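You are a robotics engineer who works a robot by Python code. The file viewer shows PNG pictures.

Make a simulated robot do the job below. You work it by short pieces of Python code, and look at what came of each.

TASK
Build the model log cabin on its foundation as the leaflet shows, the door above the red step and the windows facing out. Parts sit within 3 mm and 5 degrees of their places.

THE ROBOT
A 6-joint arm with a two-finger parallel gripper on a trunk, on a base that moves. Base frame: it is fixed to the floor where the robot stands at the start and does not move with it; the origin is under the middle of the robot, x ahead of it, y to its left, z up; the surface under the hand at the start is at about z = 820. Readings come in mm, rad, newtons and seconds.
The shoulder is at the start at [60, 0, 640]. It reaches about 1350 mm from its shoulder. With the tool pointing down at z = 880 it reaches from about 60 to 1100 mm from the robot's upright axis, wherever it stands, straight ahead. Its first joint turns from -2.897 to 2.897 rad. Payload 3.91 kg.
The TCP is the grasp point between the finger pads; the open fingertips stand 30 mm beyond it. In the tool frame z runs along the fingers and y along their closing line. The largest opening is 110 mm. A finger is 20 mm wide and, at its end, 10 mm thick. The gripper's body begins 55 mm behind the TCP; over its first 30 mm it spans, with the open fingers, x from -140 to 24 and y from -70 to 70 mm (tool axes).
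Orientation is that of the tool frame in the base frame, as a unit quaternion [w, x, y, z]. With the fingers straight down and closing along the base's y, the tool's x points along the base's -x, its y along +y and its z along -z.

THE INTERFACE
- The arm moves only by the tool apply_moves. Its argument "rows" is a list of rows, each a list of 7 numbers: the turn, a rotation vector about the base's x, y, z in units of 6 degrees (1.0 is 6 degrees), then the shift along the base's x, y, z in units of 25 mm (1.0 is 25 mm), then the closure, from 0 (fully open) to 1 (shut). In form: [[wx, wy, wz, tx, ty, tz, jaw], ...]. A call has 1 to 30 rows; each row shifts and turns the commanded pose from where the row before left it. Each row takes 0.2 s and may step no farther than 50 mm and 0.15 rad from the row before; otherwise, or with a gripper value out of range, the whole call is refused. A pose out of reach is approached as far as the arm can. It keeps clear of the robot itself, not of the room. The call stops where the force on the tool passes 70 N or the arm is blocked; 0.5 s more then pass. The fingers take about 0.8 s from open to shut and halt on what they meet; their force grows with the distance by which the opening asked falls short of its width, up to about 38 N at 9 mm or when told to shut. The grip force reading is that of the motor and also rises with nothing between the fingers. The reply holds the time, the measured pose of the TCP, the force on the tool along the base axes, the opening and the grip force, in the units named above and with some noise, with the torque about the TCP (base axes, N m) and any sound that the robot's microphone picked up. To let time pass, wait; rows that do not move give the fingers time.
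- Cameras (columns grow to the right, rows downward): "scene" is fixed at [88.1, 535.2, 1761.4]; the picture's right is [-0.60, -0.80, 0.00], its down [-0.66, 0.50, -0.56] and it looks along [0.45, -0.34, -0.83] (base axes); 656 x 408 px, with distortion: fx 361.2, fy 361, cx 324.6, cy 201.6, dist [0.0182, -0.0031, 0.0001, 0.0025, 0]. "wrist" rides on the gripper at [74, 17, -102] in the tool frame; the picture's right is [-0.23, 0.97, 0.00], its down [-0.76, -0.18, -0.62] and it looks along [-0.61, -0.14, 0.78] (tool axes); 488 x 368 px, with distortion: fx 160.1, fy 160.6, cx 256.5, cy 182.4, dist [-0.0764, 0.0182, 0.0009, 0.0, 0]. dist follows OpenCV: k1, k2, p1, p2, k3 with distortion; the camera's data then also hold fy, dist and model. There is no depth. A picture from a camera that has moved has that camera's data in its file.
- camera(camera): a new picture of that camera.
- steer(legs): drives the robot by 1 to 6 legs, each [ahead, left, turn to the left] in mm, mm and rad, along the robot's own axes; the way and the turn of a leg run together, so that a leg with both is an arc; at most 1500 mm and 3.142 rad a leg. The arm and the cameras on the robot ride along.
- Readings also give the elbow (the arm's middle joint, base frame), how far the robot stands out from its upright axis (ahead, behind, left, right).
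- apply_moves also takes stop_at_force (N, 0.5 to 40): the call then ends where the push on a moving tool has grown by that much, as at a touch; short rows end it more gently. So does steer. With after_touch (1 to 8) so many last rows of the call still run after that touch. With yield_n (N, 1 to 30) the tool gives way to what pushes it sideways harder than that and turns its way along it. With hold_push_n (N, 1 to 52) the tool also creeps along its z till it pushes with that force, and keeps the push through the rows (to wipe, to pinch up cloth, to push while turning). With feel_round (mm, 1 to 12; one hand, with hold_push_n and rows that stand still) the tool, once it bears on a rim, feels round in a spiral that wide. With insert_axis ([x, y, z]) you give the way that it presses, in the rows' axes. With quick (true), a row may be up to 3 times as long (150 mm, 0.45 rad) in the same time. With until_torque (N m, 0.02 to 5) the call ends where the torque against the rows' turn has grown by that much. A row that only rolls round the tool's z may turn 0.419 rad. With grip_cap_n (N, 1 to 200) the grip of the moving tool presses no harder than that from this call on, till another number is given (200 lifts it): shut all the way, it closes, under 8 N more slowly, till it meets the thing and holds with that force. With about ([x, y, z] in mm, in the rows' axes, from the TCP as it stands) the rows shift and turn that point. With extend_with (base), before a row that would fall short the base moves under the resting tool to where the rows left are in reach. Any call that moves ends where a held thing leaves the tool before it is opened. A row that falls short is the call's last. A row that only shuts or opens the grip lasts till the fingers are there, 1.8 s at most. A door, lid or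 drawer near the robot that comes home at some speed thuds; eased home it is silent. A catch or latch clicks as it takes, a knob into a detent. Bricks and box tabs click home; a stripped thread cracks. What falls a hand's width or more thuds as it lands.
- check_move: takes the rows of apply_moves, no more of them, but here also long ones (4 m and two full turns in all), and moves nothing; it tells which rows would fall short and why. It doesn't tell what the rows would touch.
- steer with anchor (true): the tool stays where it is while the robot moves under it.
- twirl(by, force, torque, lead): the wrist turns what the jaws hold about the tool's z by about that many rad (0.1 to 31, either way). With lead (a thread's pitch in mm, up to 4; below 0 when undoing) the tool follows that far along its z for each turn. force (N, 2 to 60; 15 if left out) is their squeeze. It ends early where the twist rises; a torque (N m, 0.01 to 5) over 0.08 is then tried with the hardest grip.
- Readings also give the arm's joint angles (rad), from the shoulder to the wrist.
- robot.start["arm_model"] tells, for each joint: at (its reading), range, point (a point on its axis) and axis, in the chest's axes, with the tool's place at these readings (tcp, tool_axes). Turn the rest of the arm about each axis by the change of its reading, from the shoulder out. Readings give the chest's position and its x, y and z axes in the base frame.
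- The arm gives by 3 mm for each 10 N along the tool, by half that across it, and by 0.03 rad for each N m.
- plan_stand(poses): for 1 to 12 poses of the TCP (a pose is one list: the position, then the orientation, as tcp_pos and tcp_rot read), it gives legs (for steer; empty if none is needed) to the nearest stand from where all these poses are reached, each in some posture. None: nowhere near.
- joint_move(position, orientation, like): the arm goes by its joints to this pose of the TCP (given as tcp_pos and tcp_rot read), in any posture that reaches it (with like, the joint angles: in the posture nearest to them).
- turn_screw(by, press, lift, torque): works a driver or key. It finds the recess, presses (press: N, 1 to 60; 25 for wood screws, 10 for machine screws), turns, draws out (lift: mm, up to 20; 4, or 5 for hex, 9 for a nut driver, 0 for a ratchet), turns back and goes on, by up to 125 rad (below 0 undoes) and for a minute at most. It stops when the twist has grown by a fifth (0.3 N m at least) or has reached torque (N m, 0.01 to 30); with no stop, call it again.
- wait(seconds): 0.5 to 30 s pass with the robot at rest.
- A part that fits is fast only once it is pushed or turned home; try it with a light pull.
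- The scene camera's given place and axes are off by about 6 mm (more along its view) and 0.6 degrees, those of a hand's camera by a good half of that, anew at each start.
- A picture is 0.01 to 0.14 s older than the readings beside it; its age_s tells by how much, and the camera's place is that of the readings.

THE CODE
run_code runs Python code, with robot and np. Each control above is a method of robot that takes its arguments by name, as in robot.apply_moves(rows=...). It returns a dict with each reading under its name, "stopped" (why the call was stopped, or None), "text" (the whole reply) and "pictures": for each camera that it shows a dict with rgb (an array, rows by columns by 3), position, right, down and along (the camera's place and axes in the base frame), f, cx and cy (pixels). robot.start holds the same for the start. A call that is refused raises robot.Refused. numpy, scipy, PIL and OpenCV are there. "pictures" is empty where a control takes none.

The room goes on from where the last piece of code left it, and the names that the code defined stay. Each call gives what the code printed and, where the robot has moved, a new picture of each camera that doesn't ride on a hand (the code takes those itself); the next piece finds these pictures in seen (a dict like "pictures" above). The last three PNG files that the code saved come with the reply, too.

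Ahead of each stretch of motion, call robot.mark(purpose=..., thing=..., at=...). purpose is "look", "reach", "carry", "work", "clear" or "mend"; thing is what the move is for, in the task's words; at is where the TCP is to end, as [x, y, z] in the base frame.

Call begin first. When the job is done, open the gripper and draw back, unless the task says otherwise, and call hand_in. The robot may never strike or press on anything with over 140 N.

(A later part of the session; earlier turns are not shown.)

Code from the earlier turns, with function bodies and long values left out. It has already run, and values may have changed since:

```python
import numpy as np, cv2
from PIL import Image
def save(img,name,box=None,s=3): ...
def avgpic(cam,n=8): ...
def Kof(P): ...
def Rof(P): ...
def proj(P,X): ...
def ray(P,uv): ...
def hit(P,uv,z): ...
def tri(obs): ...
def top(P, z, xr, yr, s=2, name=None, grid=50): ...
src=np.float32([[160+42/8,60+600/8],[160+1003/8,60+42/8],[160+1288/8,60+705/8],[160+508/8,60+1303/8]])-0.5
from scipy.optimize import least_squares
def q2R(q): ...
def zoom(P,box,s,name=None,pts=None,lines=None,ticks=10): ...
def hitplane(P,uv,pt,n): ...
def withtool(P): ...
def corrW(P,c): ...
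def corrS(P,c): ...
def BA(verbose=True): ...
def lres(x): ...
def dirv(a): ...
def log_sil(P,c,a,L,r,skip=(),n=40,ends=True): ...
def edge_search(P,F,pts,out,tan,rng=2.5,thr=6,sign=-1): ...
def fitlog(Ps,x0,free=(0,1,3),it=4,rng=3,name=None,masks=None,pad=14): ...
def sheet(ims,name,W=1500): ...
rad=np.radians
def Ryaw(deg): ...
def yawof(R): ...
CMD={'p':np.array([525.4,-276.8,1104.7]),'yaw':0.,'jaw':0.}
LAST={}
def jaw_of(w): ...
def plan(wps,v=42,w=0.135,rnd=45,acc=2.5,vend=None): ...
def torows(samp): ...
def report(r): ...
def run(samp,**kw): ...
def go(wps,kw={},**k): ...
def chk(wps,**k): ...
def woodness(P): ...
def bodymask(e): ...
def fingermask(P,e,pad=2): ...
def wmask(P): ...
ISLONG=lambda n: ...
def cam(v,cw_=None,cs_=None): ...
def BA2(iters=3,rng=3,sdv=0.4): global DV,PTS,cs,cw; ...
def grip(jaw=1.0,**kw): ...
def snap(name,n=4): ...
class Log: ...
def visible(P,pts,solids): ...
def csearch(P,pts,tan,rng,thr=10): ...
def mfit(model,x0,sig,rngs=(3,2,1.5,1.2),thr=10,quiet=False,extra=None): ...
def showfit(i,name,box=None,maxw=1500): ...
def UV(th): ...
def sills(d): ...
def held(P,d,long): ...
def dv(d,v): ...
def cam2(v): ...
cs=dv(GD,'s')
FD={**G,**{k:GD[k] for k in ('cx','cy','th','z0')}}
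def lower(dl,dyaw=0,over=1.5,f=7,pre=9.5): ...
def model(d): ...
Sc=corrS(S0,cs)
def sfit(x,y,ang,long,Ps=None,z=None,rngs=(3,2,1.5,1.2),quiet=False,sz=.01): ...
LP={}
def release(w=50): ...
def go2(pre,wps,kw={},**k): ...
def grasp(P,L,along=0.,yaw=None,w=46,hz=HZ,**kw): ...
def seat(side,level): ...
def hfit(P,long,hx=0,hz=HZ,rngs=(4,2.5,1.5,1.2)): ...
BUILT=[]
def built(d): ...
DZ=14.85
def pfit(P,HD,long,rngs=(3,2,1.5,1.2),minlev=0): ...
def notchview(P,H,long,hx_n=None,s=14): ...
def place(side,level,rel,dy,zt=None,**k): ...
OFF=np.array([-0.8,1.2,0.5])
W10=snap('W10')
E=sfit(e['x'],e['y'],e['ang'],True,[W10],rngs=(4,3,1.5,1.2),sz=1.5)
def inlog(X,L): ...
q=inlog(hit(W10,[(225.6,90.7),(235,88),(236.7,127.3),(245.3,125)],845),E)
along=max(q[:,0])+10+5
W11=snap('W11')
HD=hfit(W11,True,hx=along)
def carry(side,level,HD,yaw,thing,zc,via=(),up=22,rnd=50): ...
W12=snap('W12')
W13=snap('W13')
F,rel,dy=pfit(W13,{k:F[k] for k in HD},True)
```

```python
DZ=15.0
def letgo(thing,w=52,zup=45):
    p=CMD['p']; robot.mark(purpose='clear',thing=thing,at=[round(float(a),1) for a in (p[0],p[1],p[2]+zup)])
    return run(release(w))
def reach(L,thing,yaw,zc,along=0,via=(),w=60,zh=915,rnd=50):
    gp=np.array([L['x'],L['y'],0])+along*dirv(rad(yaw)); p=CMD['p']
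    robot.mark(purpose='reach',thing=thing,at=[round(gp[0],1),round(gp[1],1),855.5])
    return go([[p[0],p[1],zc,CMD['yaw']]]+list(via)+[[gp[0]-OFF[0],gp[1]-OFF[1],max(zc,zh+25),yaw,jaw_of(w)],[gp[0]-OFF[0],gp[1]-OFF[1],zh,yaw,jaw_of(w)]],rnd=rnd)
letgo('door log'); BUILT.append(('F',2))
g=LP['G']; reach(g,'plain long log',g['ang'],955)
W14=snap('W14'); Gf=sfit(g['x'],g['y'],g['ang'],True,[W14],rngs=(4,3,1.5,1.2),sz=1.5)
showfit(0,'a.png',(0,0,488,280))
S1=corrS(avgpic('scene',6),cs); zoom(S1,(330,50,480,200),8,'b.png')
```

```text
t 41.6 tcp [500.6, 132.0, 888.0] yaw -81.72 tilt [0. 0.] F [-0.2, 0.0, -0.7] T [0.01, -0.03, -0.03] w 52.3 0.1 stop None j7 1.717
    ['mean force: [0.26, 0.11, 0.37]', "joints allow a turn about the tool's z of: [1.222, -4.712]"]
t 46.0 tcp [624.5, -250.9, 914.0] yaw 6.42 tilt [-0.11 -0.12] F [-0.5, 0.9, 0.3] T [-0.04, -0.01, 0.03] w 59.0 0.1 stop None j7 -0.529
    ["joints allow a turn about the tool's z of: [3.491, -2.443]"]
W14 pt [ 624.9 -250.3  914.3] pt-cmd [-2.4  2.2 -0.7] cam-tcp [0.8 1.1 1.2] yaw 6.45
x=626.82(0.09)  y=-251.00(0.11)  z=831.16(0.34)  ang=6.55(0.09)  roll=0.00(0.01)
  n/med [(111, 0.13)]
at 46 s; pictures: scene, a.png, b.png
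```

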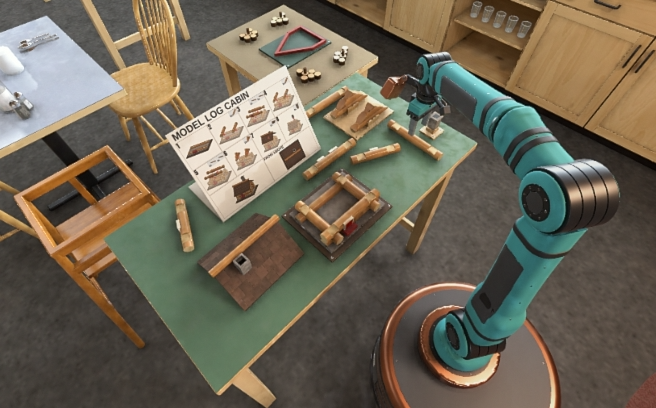

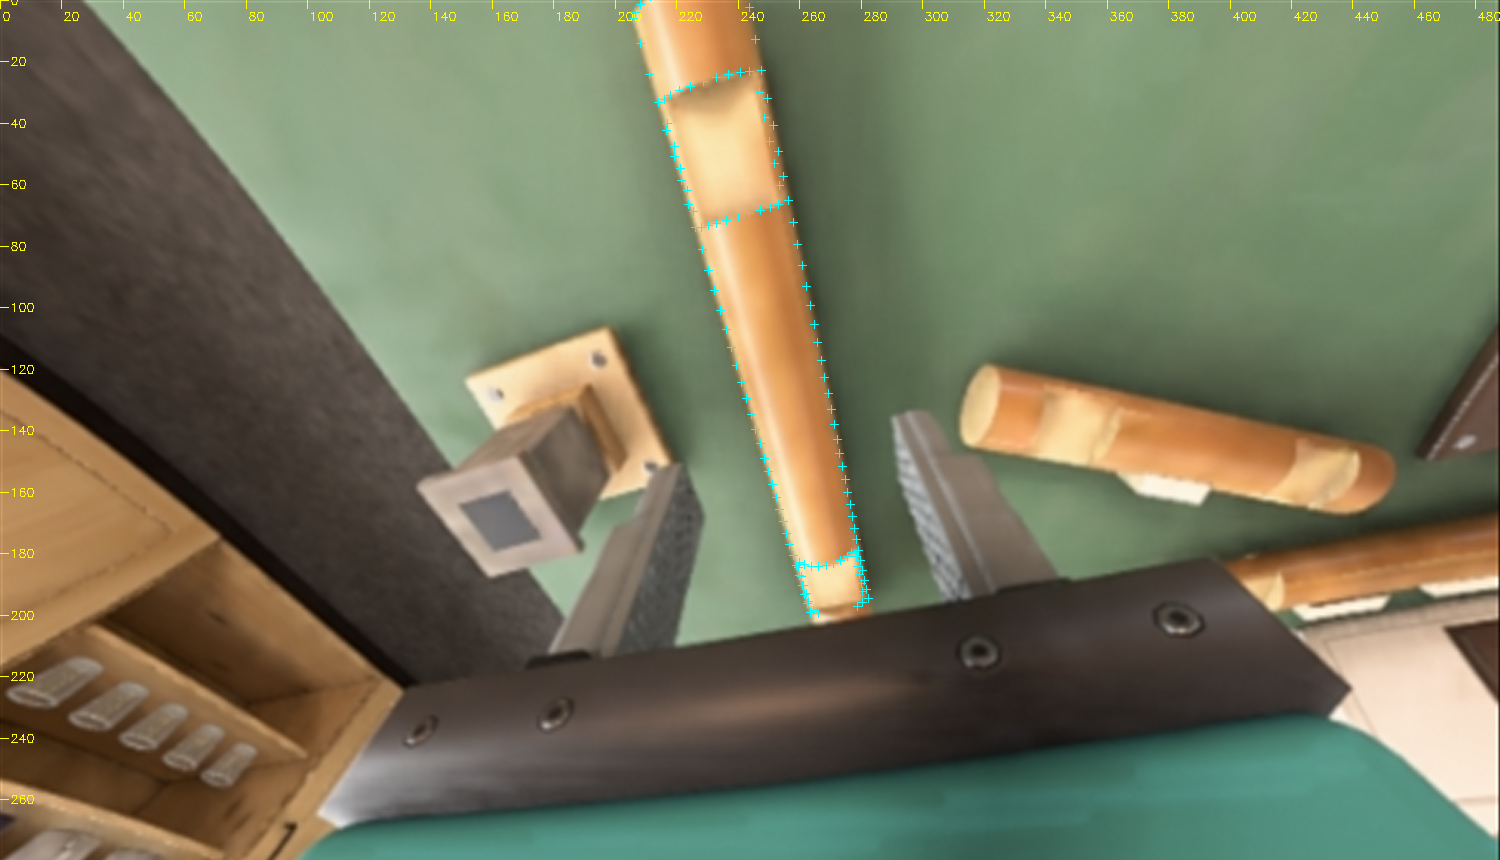

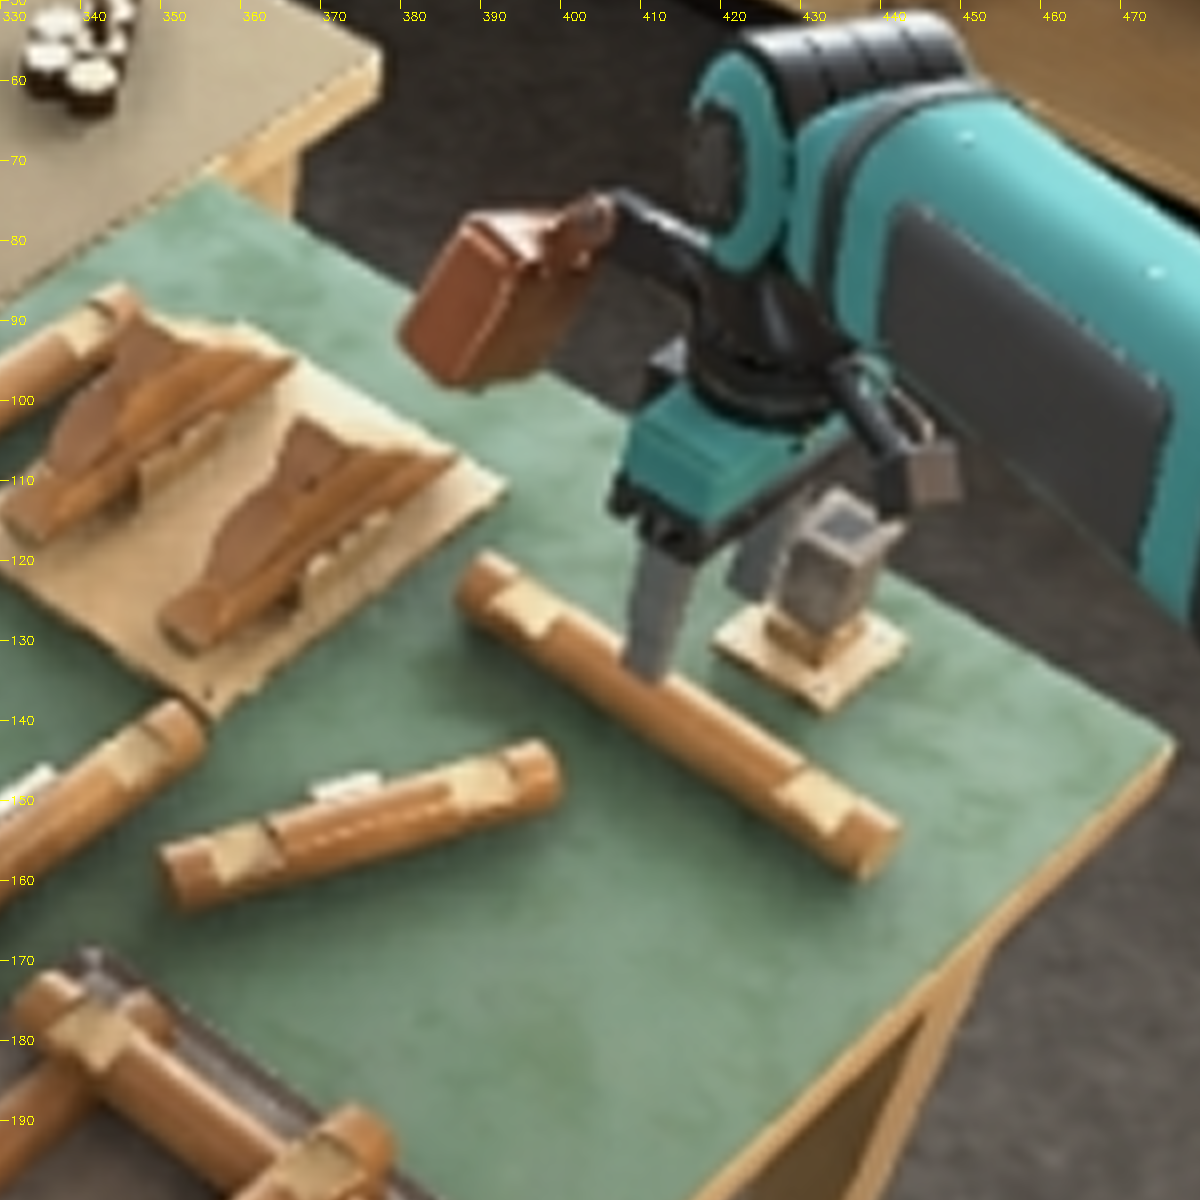

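```python
grasp(W14,Gf,hz=24)
W15=snap('W15'); HD=hfit(W15,True,hx=0); showfit(0,'b.png',(100,0,488,220),1100)
HD['hpitch']=0
carry('B',2,HD,FD['th']+90,'plain long log',950,via=[[612,60,955,FD['th']+86]])
W16=snap('W16'); F,rel,dy=pfit(W16,HD,True); showfit(0,'a.png',(0,0,488,280))
```

```text
grasp dl [  1.9  -0.7 -59.2] 0.1
t 48.0 tcp [628.3, -251.9, 856.3] yaw 6.42 tilt [-0.11 -0.12] F [-0.6, 1.3, 0.7] T [-0.02, -0.02, 0.03] w 28.2 38.0 stop None j7 -0.529
    ['mean force: [0.02, -0.06, -0.23]', "joints allow a turn about the tool's z of: [3.491, -2.443]"]
W15 pt [ 628.5 -252.   856.5] pt-cmd [-0.8  1.3  0.7] cam-tcp [ 0.4 -0.1  1. ] yaw 6.27
hx=0.45(0.12)  hy=-0.04(0.16)  hz=24.00(0.72)  hyaw=-0.02(0.14)  hpitch=-0.11(0.44)
  n/med [(46, 0.11)]
t 52.7 tcp [609.5, 153.5, 911.7] yaw 98.03 tilt [ 0.02 -0.32] F [0.3, -0.1, -0.8] T [-0.02, -0.03, -0.02] w 28.2 38.0 stop None j7 -1.436
    ["joints allow a turn about the tool's z of: [4.363, -1.571]"]
W16 pt [609.9 153.6 912.3] pt-cmd [-0.   0.8  1.1] cam-tcp [0.9 0.3 1.8] yaw 98.04
cx=554.02(0.09)  cy=145.36(0.07)  z0=836.56(0.16)  th=8.13(0.05)  hx=0.36(0.12)  hy=0.12(0.14)  hz=23.93(0.53)  hyaw=-0.00(0.13)  hpitch=0.18(0.34)
  n/med [(22, 0.3), (13, 0.67), (50, 0.31), (24, 0.19), (44, 0.42), (42, 0.29)]
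held rel u,v,z [ 0.12 56.37 51.85] yaw to add 0.08 slope -0.32
at 53 s; pictures: scene, b.png, a.png
```

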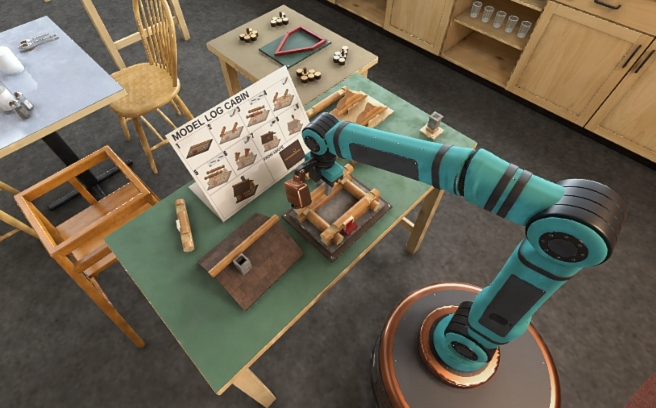

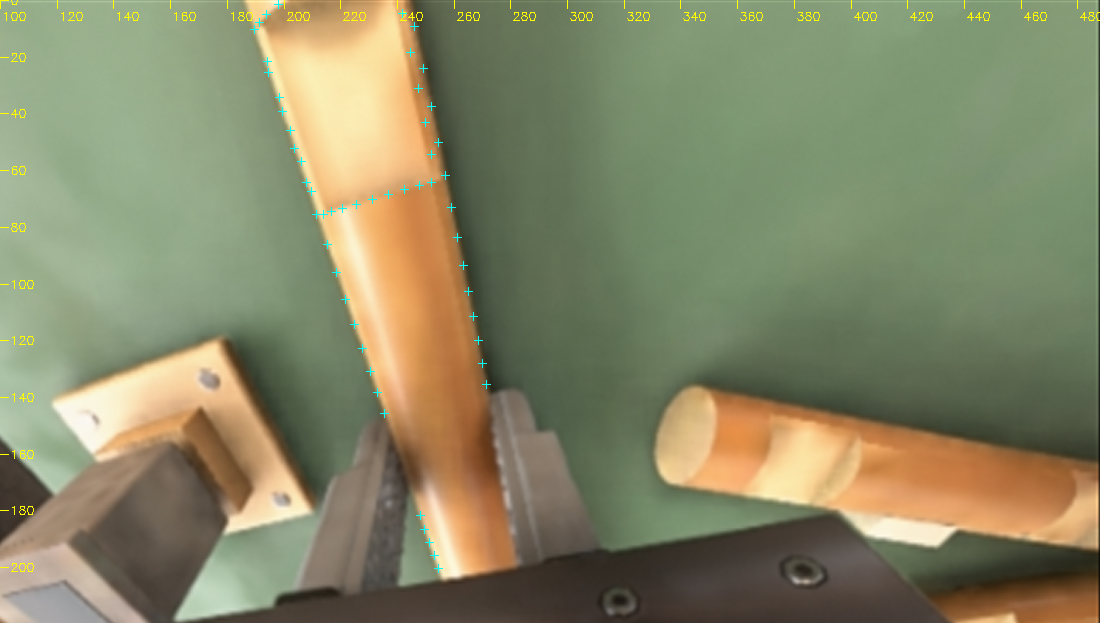

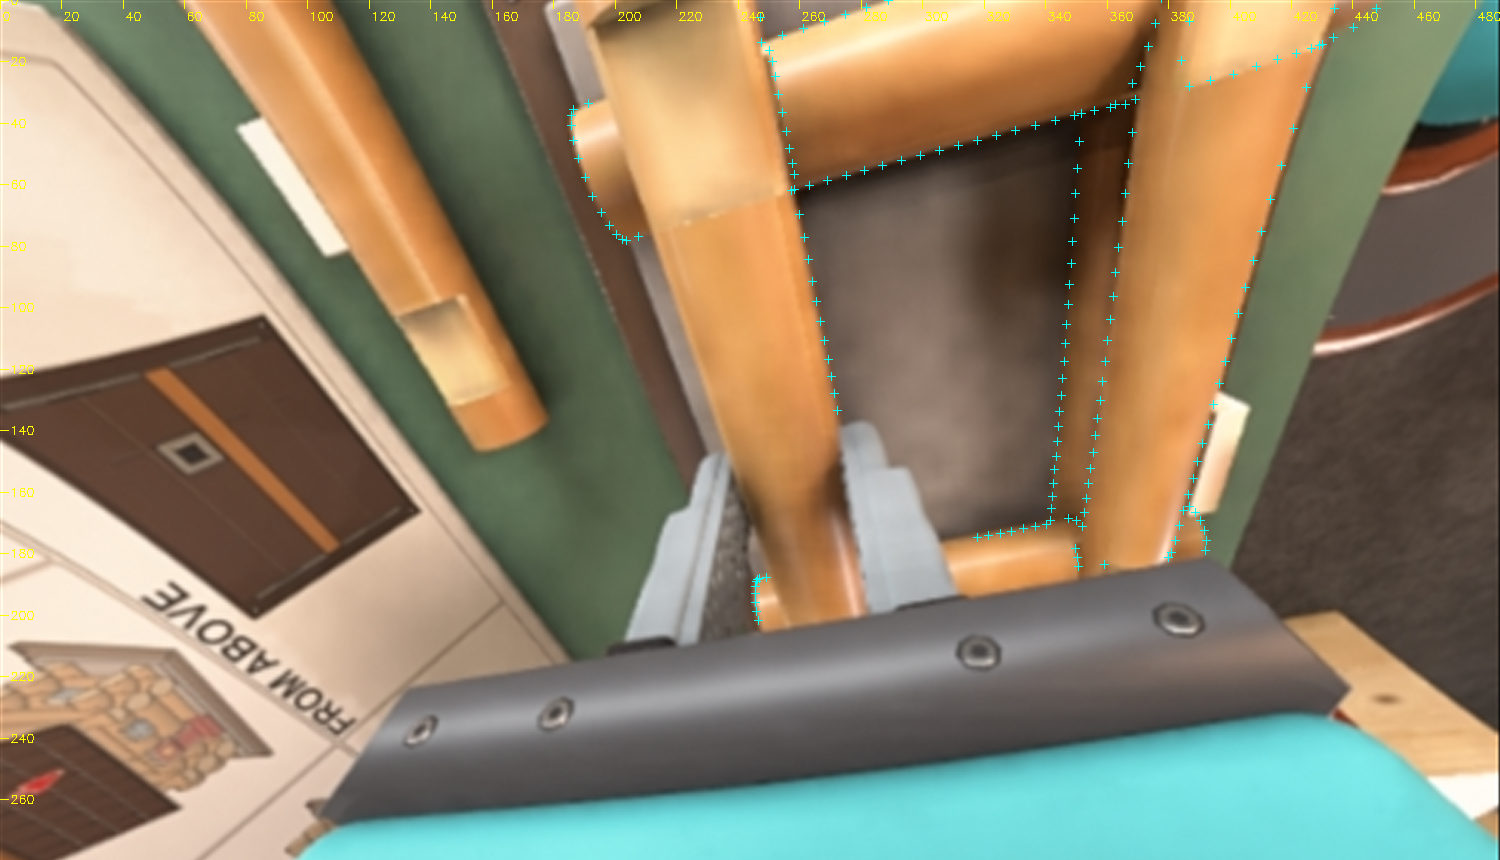

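```python
def lres(x):
    o=np.r_[x[:2],818]; a=np.array([np.cos(x[2]),np.sin(x[2]),0]); b=np.cross([0,0,1],a)*np.cos(x[3])+np.array([0,0,1])*np.sin(x[3])
    C=np.array([o+b*x[5],o+b*x[5]+a*x[4],o+a*x[4],o]); lres.C=C
    return (proj(Sc,C)-src).ravel()
s=least_squares(lres,[727,441,-1.42,1,420,340]); lres(s.x); LEAF=lres.C.copy(); print(LEAF.round(0))
def leaf(P,name=None,s=3.5):
    a,b=np.meshgrid(np.linspace(0,1,int(421*s)),np.linspace(0,1,int(302*s)))
    X=LEAF[0]+a[...,None]*(LEAF[1]-LEAF[0])+b[...,None]*(LEAF[3]-LEAF[0])
    uv=proj(P,X).astype(np.float32); im=cv2.remap(P['rgb'],uv[...,0],uv[...,1],cv2.INTER_CUBIC)
    if name: Image.fromarray(im).save(name)
    return im
W16=snap('W16',6); leaf(W16,'b.png')
F,rel,dy=pfit(W16,HD,True); showfit(0,'a.png',(160,0,460,220)); showfit(1,'c.png',(160,0,320,220),700)
```

```text
[[ 883.  470. 1081.]
 [ 948.   52. 1081.]
 [ 799.   29.  818.]
 [ 734.  447.  818.]]
W16 pt [609.9 153.6 912.3] pt-cmd [-0.   0.8  1.1] cam-tcp [0.9 0.3 1.8] yaw 98.04
cx=554.00(0.09)  cy=145.32(0.08)  z0=836.56(0.17)  th=8.16(0.05)  hx=0.37(0.12)  hy=0.12(0.14)  hz=23.94(0.53)  hyaw=-0.00(0.13)  hpitch=0.17(0.34)
  n/med [(22, 0.31), (13, 0.66), (51, 0.26), (24, 0.25), (45, 0.47), (41, 0.28)]
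held rel u,v,z [ 0.12 56.4  51.85] yaw to add 0.11 slope -0.31
at 53 s; pictures: b.png, a.png, c.png
```

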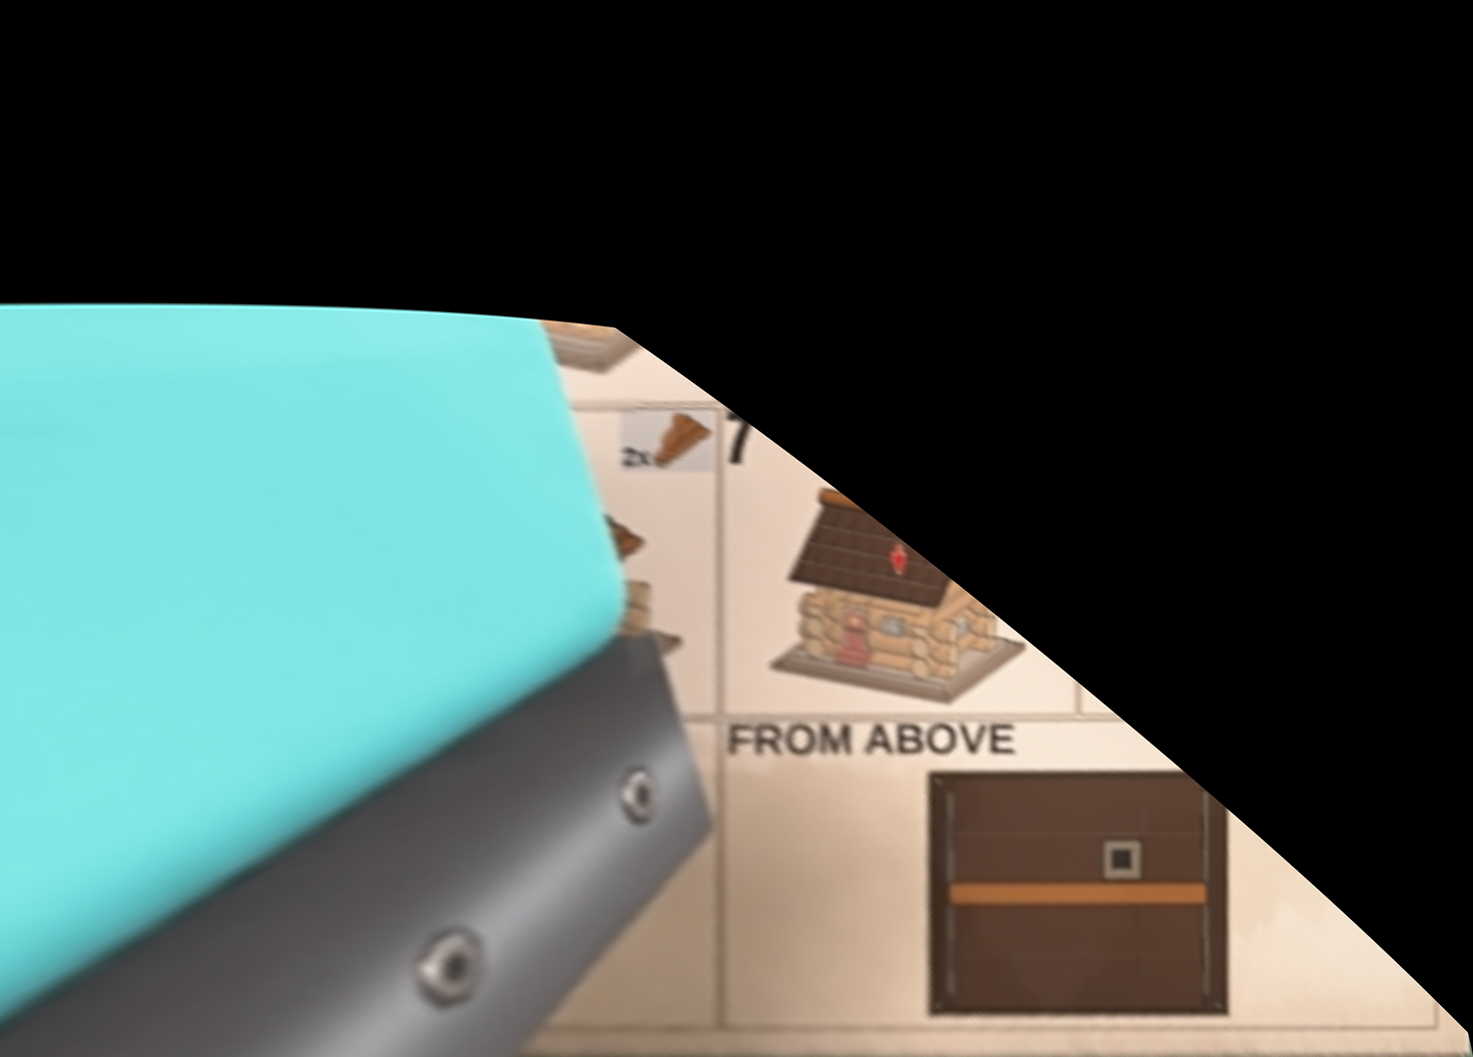

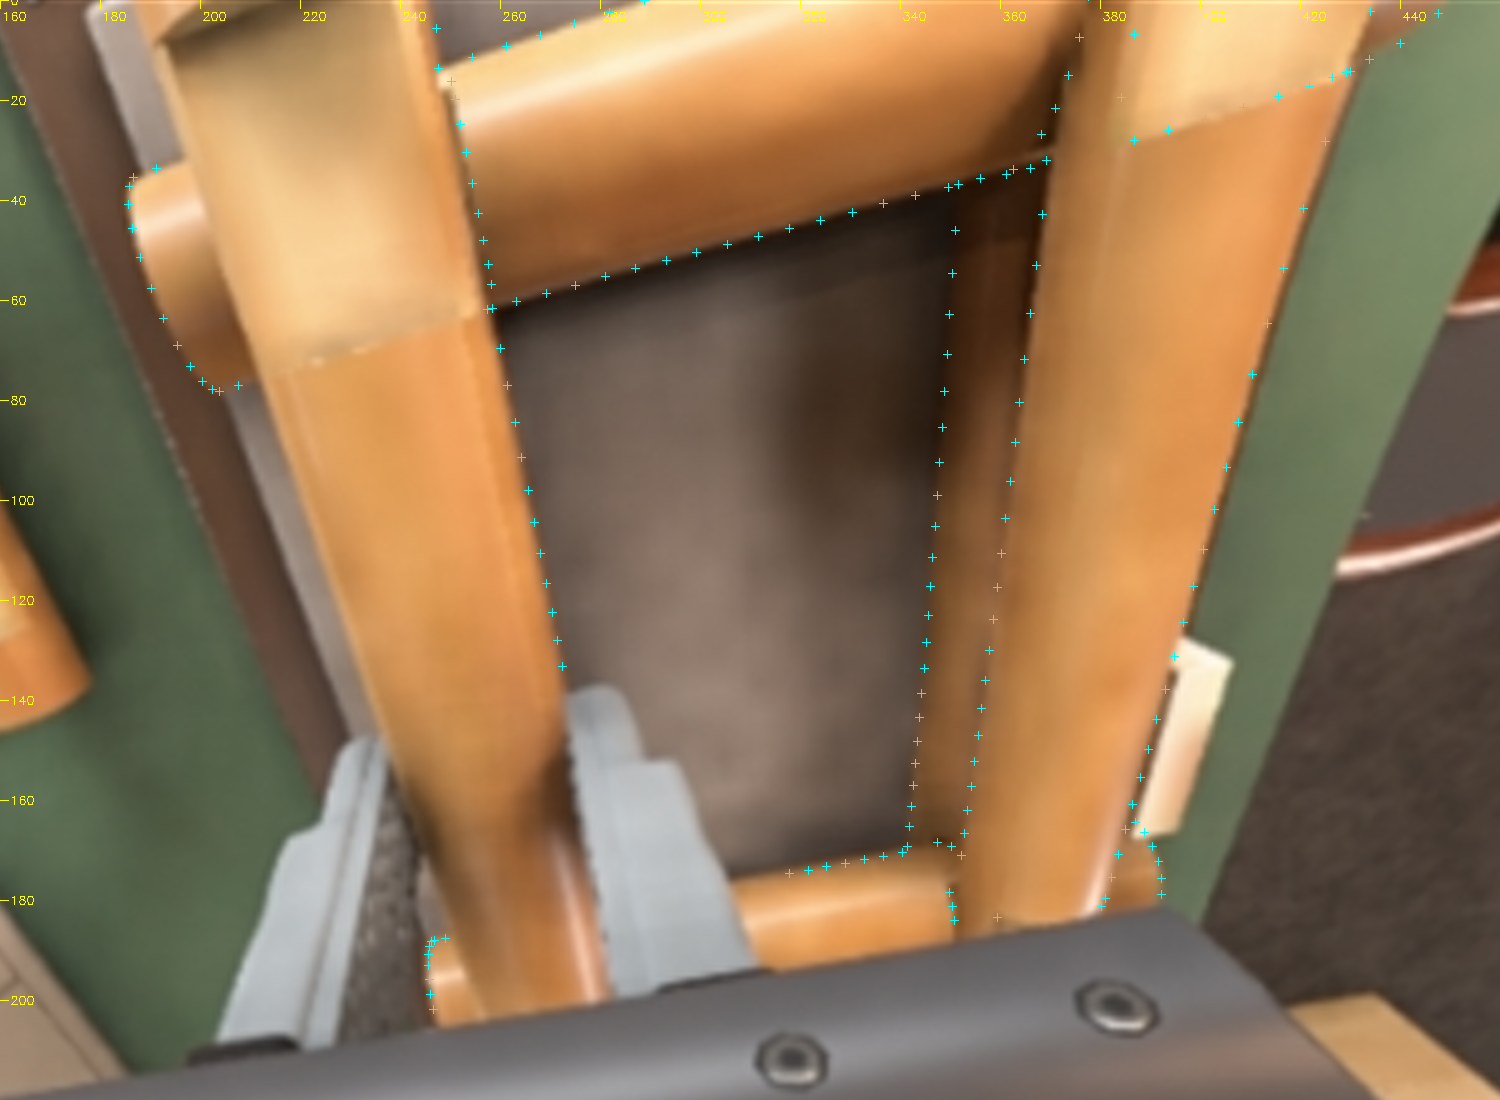

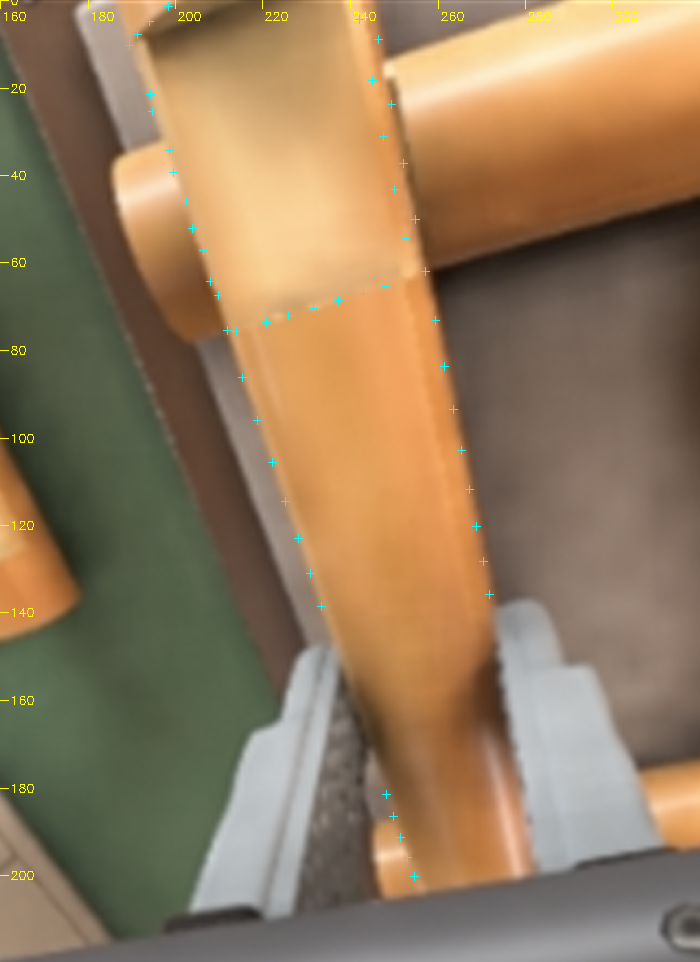

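```python
rel[1]-=0.2
place('B',2,rel,dy,over=2.0)
W17=snap('W17'); F,rel,dy=pfit(W17,{k:F[k] for k in HD},True); showfit(0,'a.png',(0,0,488,240))
```

```text
aim cmd [608.8 152.8 889.4]
t 54.5 tcp [607.7, 153.2, 890.0] yaw 98.51 tilt [ 0.25 -0.06] F [0.5, 0.1, 4.9] T [-0.1, 0.03, -0.08] w 28.2 38.5 stop None j7 -1.447
    ["joints allow a turn about the tool's z of: [4.363, -1.571]"]
W17 pt [607.7 153.1 890.2] pt-cmd [-1.1  0.3  2.9] cam-tcp [-0.  -0.2  1. ] yaw 98.62
cx=553.24(0.09)  cy=145.28(0.08)  z0=836.76(0.13)  th=8.39(0.07)  hx=0.30(0.11)  hy=0.03(0.13)  hz=23.87(0.51)  hyaw=-0.05(0.12)  hpitch=0.15(0.33)
  n/med [(22, 0.32), (11, 0.24), (45, 0.12), (9, 0.26), (33, 0.27), (41, 0.2)]
held rel u,v,z [ 0.49 55.04 29.62] yaw to add -0.28 slope -0.11
at 55 s; pictures: scene, a.png
```

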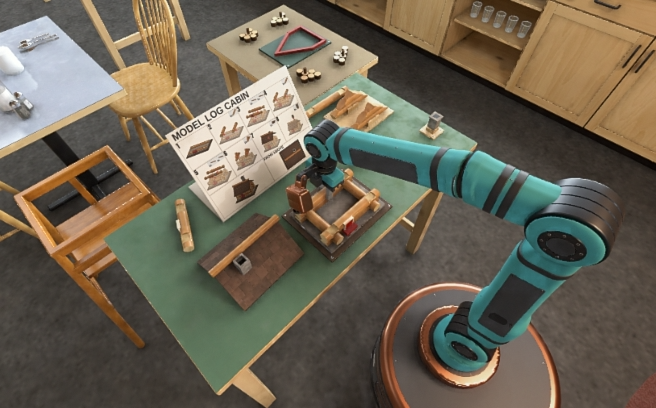

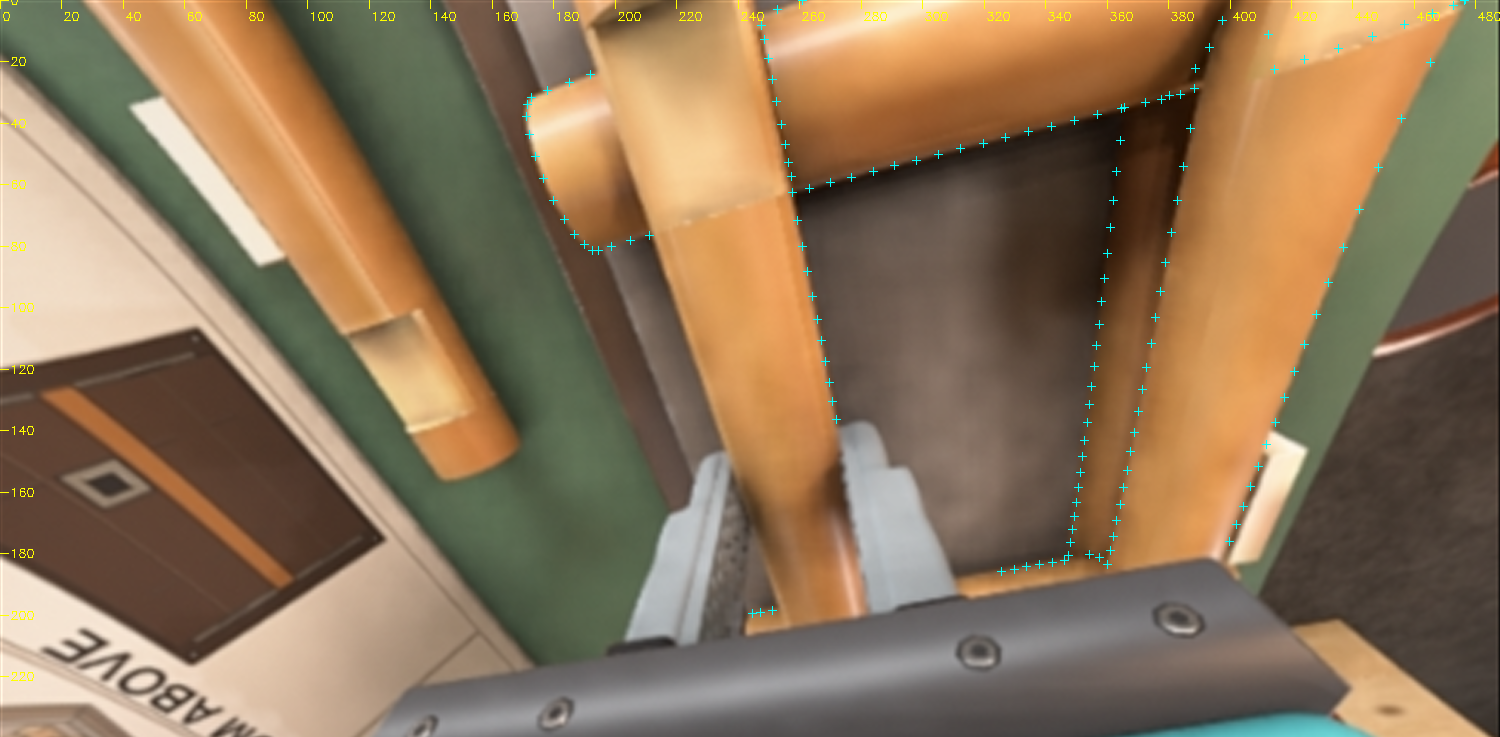

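```python
letgo('plain long log'); BUILT.append(('B',2))
c_=LP['C']; reach(c_,'short log with window',c_['ang'],945,along=-27.5)
W18=snap('W18'); Cf=sfit(c_['x'],c_['y'],c_['ang'],False,[W18],rngs=(4,3,1.5,1.2),sz=1.5)
showfit(0,'a.png',(0,0,488,280)); zoom(W18,(190,60,320,210),7,'b.png')
```

```text
t 56.6 tcp [608.1, 152.9, 890.9] yaw 98.51 tilt [ 0. -0.] F [0.5, 0.2, -0.8] T [-0.02, 0.0, 0.02] w 52.1 0.1 stop None j7 -1.445
    ['mean force: [0.14, 0.24, 0.31]', "joints allow a turn about the tool's z of: [4.363, -1.571]"]
t 59.8 tcp [650.6, -122.3, 915.4] yaw 73.9 tilt [-0.16  0.02] F [0.2, 0.8, 0.8] T [-0.03, -0.01, -0.03] w 59.5 0.1 stop None j7 -1.494
    ["joints allow a turn about the tool's z of: [4.363, -1.396]"]
W18 pt [ 650.8 -122.1  915.5] pt-cmd [-0.3  2.1  0.5] cam-tcp [0.4 0.4 0.7] yaw 73.85
x=657.47(0.12)  y=-95.43(0.11)  z=832.14(0.41)  ang=73.66(0.12)  roll=0.00(0.01)
  n/med [(130, 0.21)]
at 60 s; pictures: scene, a.png, b.png
```

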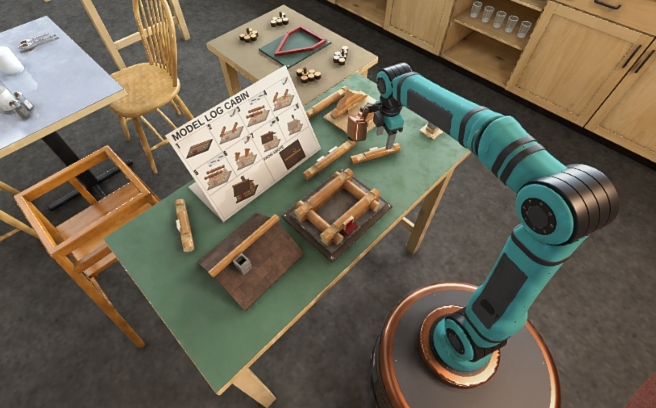

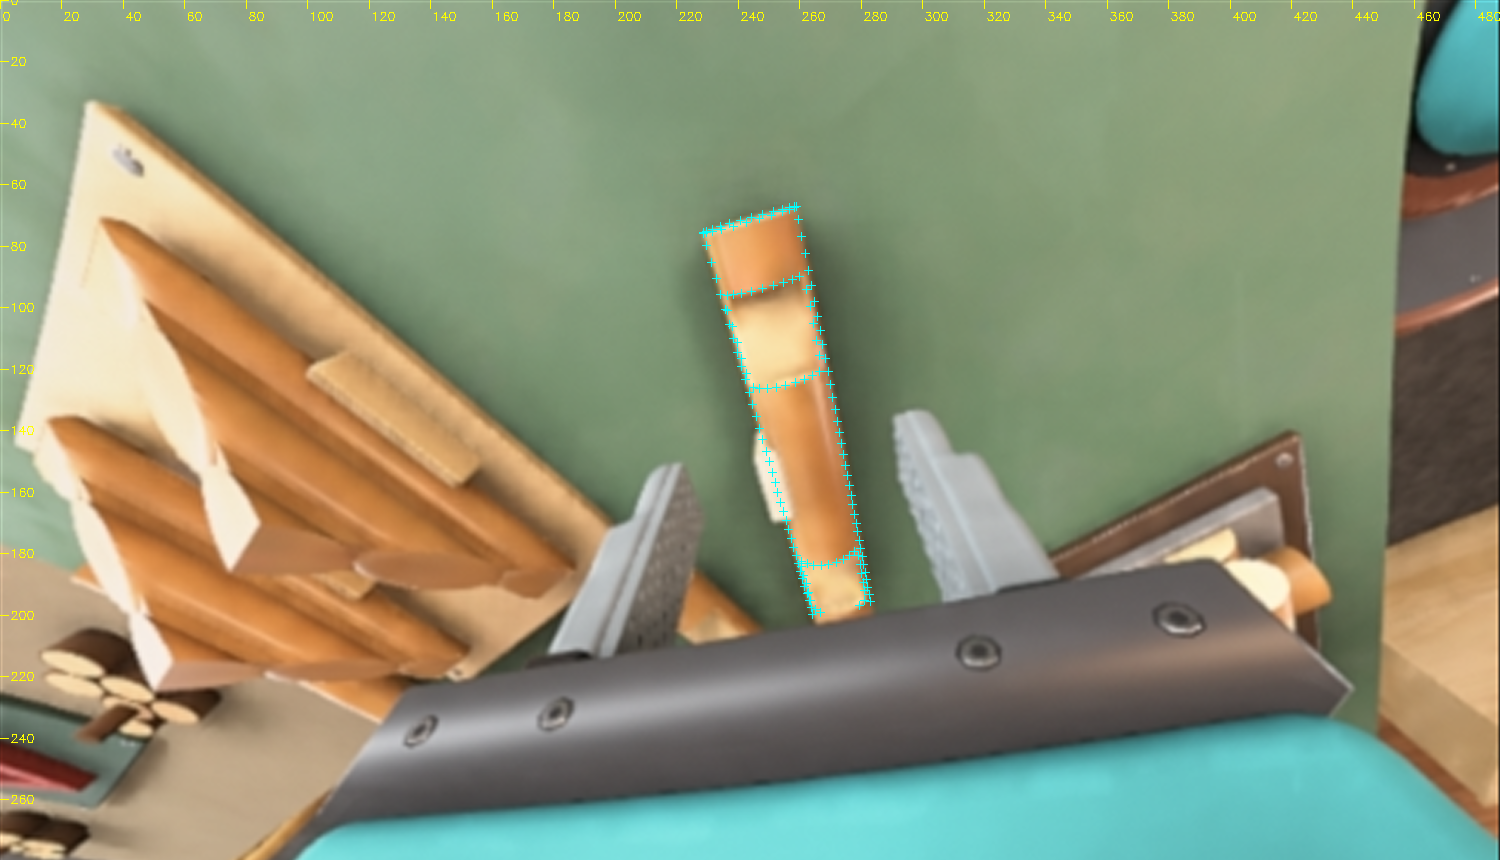

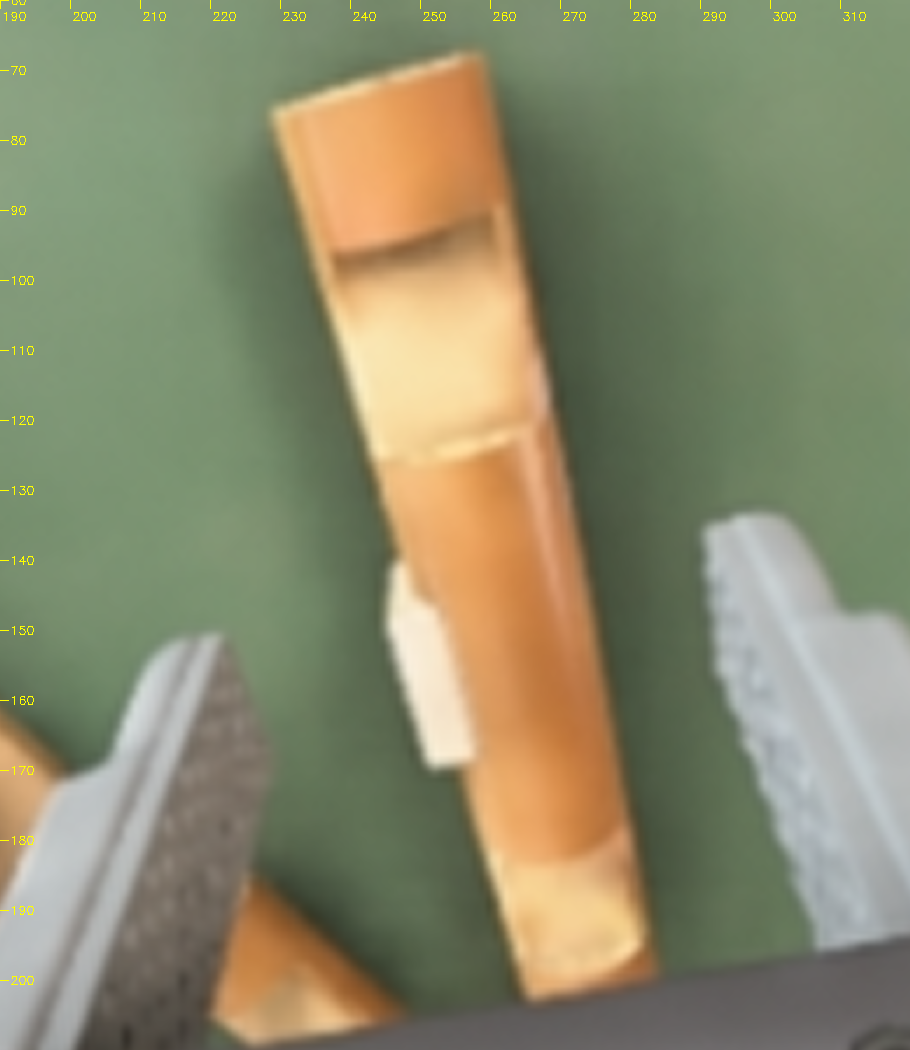

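```python
q=inlog(hit(W18,[(245,148.5),(252.5,146.5),(251.2,170),(258,169)],843),Cf); print(q)
along=-28.3
assert min(q[:,0])>along+10+1.5
grasp(W18,Cf,along=along,w=50,hz=24)
W19=snap('W19'); HD=hfit(W19,False,hx=along); showfit(0,'b.png',(130,0,350,220),800)
assert 26<LAST['width']<29.5
HD['hpitch']=0
carry('R',3,HD,FD['th'],'short log with window',955,via=[[560,20,958,FD['th']+8]])
W20=snap('W20'); F,rel,dy=pfit(W20,HD,False); showfit(0,'a.png',(0,0,488,280))
```

```text
[[-14.8 -18.5  10.9]
 [-15.2  -9.5  10.9]
 [ 15.9 -19.   10.9]
 [ 16.4 -10.3  10.9]]
grasp dl [ -1.3  -0.5 -59.4] -0.19
t 62.4 tcp [648.4, -122.5, 855.7] yaw 73.33 tilt [-0.25 -0.04] F [0.1, 0.5, 0.5] T [0.04, 0.02, -0.01] w 28.0 37.5 stop None j7 -1.484
    ['mean force: [-0.26, 0.05, -0.12]', "joints allow a turn about the tool's z of: [4.363, -1.396]"]
W19 pt [ 648.7 -123.3  855.6] pt-cmd [-1.1  1.3 -0. ] cam-tcp [ 0.5 -1.7  0.4] yaw 73.29
hx=-28.66(0.08)  hy=-0.08(0.21)  hz=23.77(0.52)  hyaw=0.14(0.17)  hpitch=0.24(0.28)
  n/med [(59, 0.14)]
t 65.6 tcp [538.6, 63.2, 926.9] yaw 8.38 tilt [-0.23 -0.02] F [-0.1, -0.4, -0.6] T [-0.01, 0.02, 0.02] w 28.0 36.7 stop None j7 -0.017
    ["joints allow a turn about the tool's z of: [2.967, -2.967]"]
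W20 pt [538.9  62.7 926.6] pt-cmd [0.  1.4 0.6] cam-tcp [ 0.6 -1.1 -0.2] yaw 8.42
cx=554.51(0.06)  cy=145.80(0.10)  z0=835.60(0.13)  th=8.22(0.04)  hx=-28.68(0.09)  hy=-0.12(0.16)  hz=23.68(0.40)  hyaw=0.08(0.13)  hpitch=0.07(0.26)
  n/med [(20, 0.57), (17, 0.11), (27, 0.36), (69, 0.38), (90, 0.23), (25, 0.6), (55, 0.11)]
held rel u,v,z [80.08  1.27 67.21] yaw to add -0.11 slope -0.21
at 66 s; pictures: scene, b.png, a.png
```

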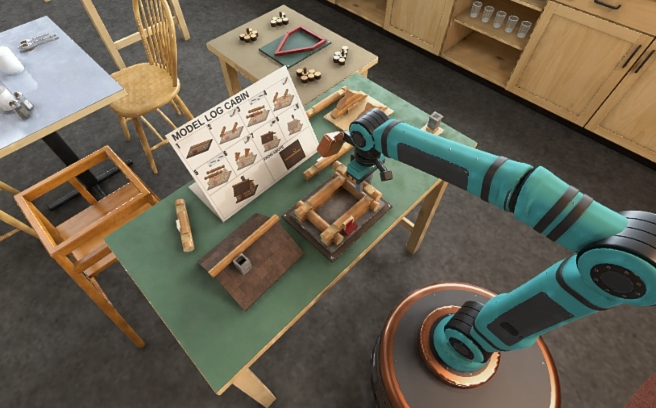

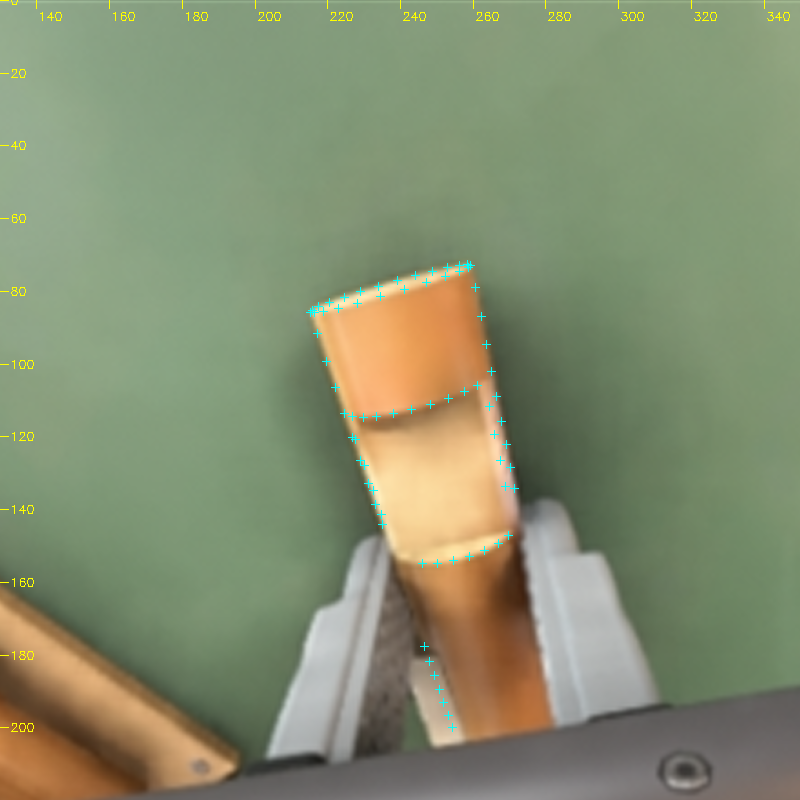

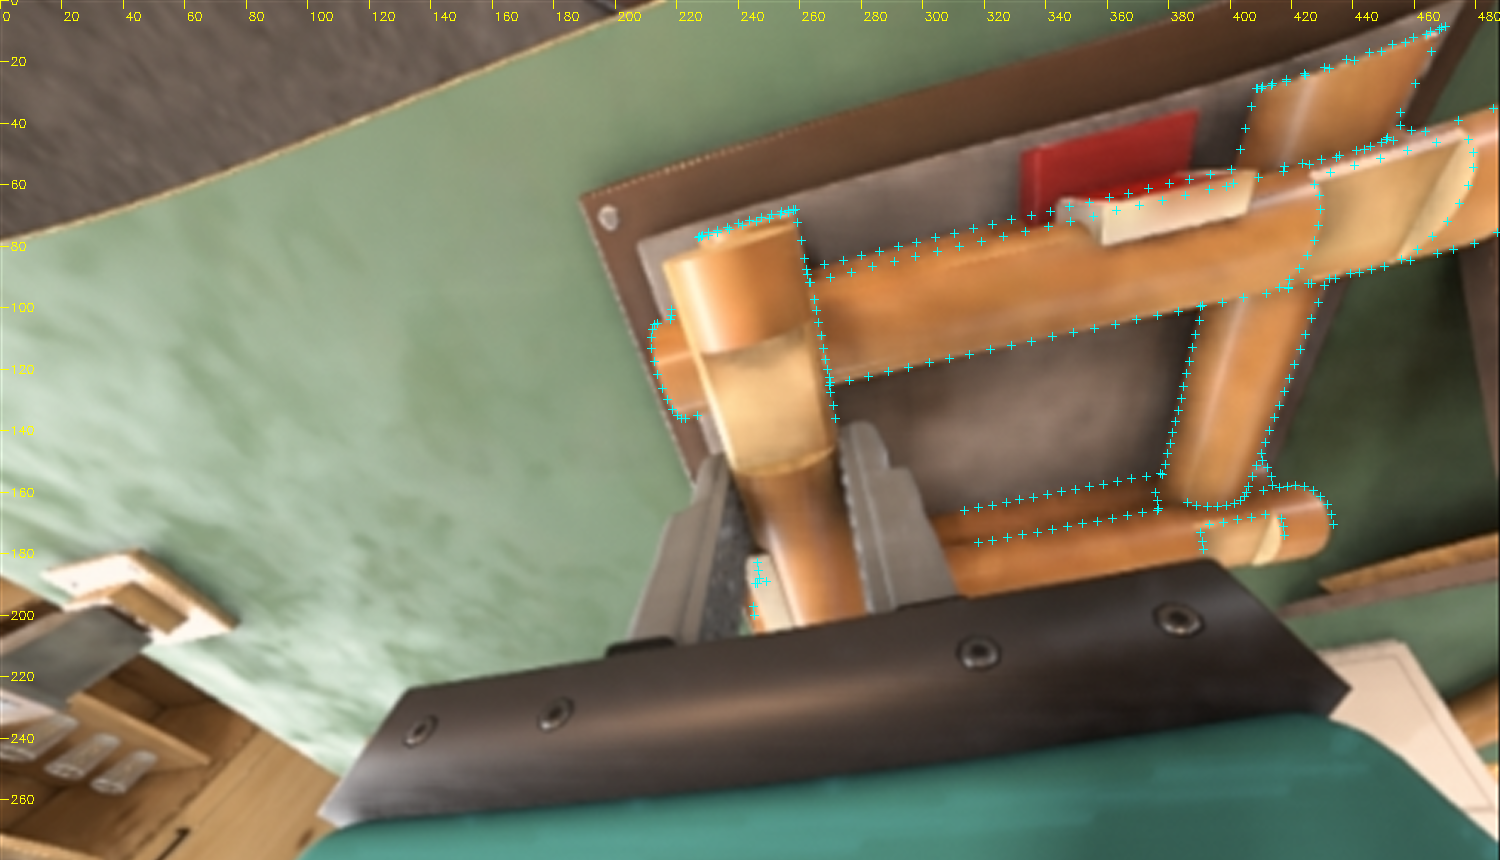

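```python
F2,rel2,dy2=pfit(W20,HD,False,minlev=2)
assert np.abs(rel2-rel).max()<1
place('R',3,(rel+rel2)/2,(dy+dy2)/2,over=2.0)
W21=snap('W21'); F,rel,dy=pfit(W21,{k:F[k] for k in HD},False); showfit(0,'a.png',(100,0,488,240))
```

```text
cx=554.25(0.08)  cy=145.85(0.12)  z0=835.80(0.12)  th=8.26(0.06)  hx=-28.68(0.09)  hy=-0.12(0.16)  hz=23.68(0.40)  hyaw=0.08(0.13)  hpitch=0.07(0.26)
  n/med [(91, 0.11), (23, 0.59), (55, 0.11)]
held rel u,v,z [80.17  1.46 67.01] yaw to add -0.07 slope -0.21
aim cmd [537.5  61.2 903.9]
t 68.0 tcp [537.1, 62.8, 902.9] yaw 8.38 tilt [-0.11 -0.01] F [1.2, 0.6, -0.1] T [0.03, -0.03, -0.02] w 28.0 36.9 stop stopped in row 8: the force on the tool changed by as much as was asked; the commanded pose now lies on the row's line, as far along as the tool got j7 -0.016
    ["joints allow a turn about the tool's z of: [2.967, -2.967]", "stopped in row 8: the force on the tool changed by as much as was asked; the commanded pose now lies on the row's line, as far along as the tool got"]
W21 pt [537.   62.7 904. ] pt-cmd [-0.1 -0.1  1.1] cam-tcp [-0.2 -0.2  2.7] yaw 8.43
cx=554.94(0.07)  cy=145.60(0.10)  z0=835.52(0.12)  th=8.19(0.05)  hx=-28.65(0.08)  hy=-0.12(0.16)  hz=23.72(0.41)  hyaw=0.12(0.13)  hpitch=0.11(0.25)
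  n/med [(19, 0.62), (19, 0.4), (13, 0.45), (55, 0.19), (75, 0.33), (18, 0.1), (54, 0.12)]
held rel u,v,z [79.51 -0.95 44.74] yaw to add -0.13 slope -0.14
at 68 s; pictures: scene, a.png
```

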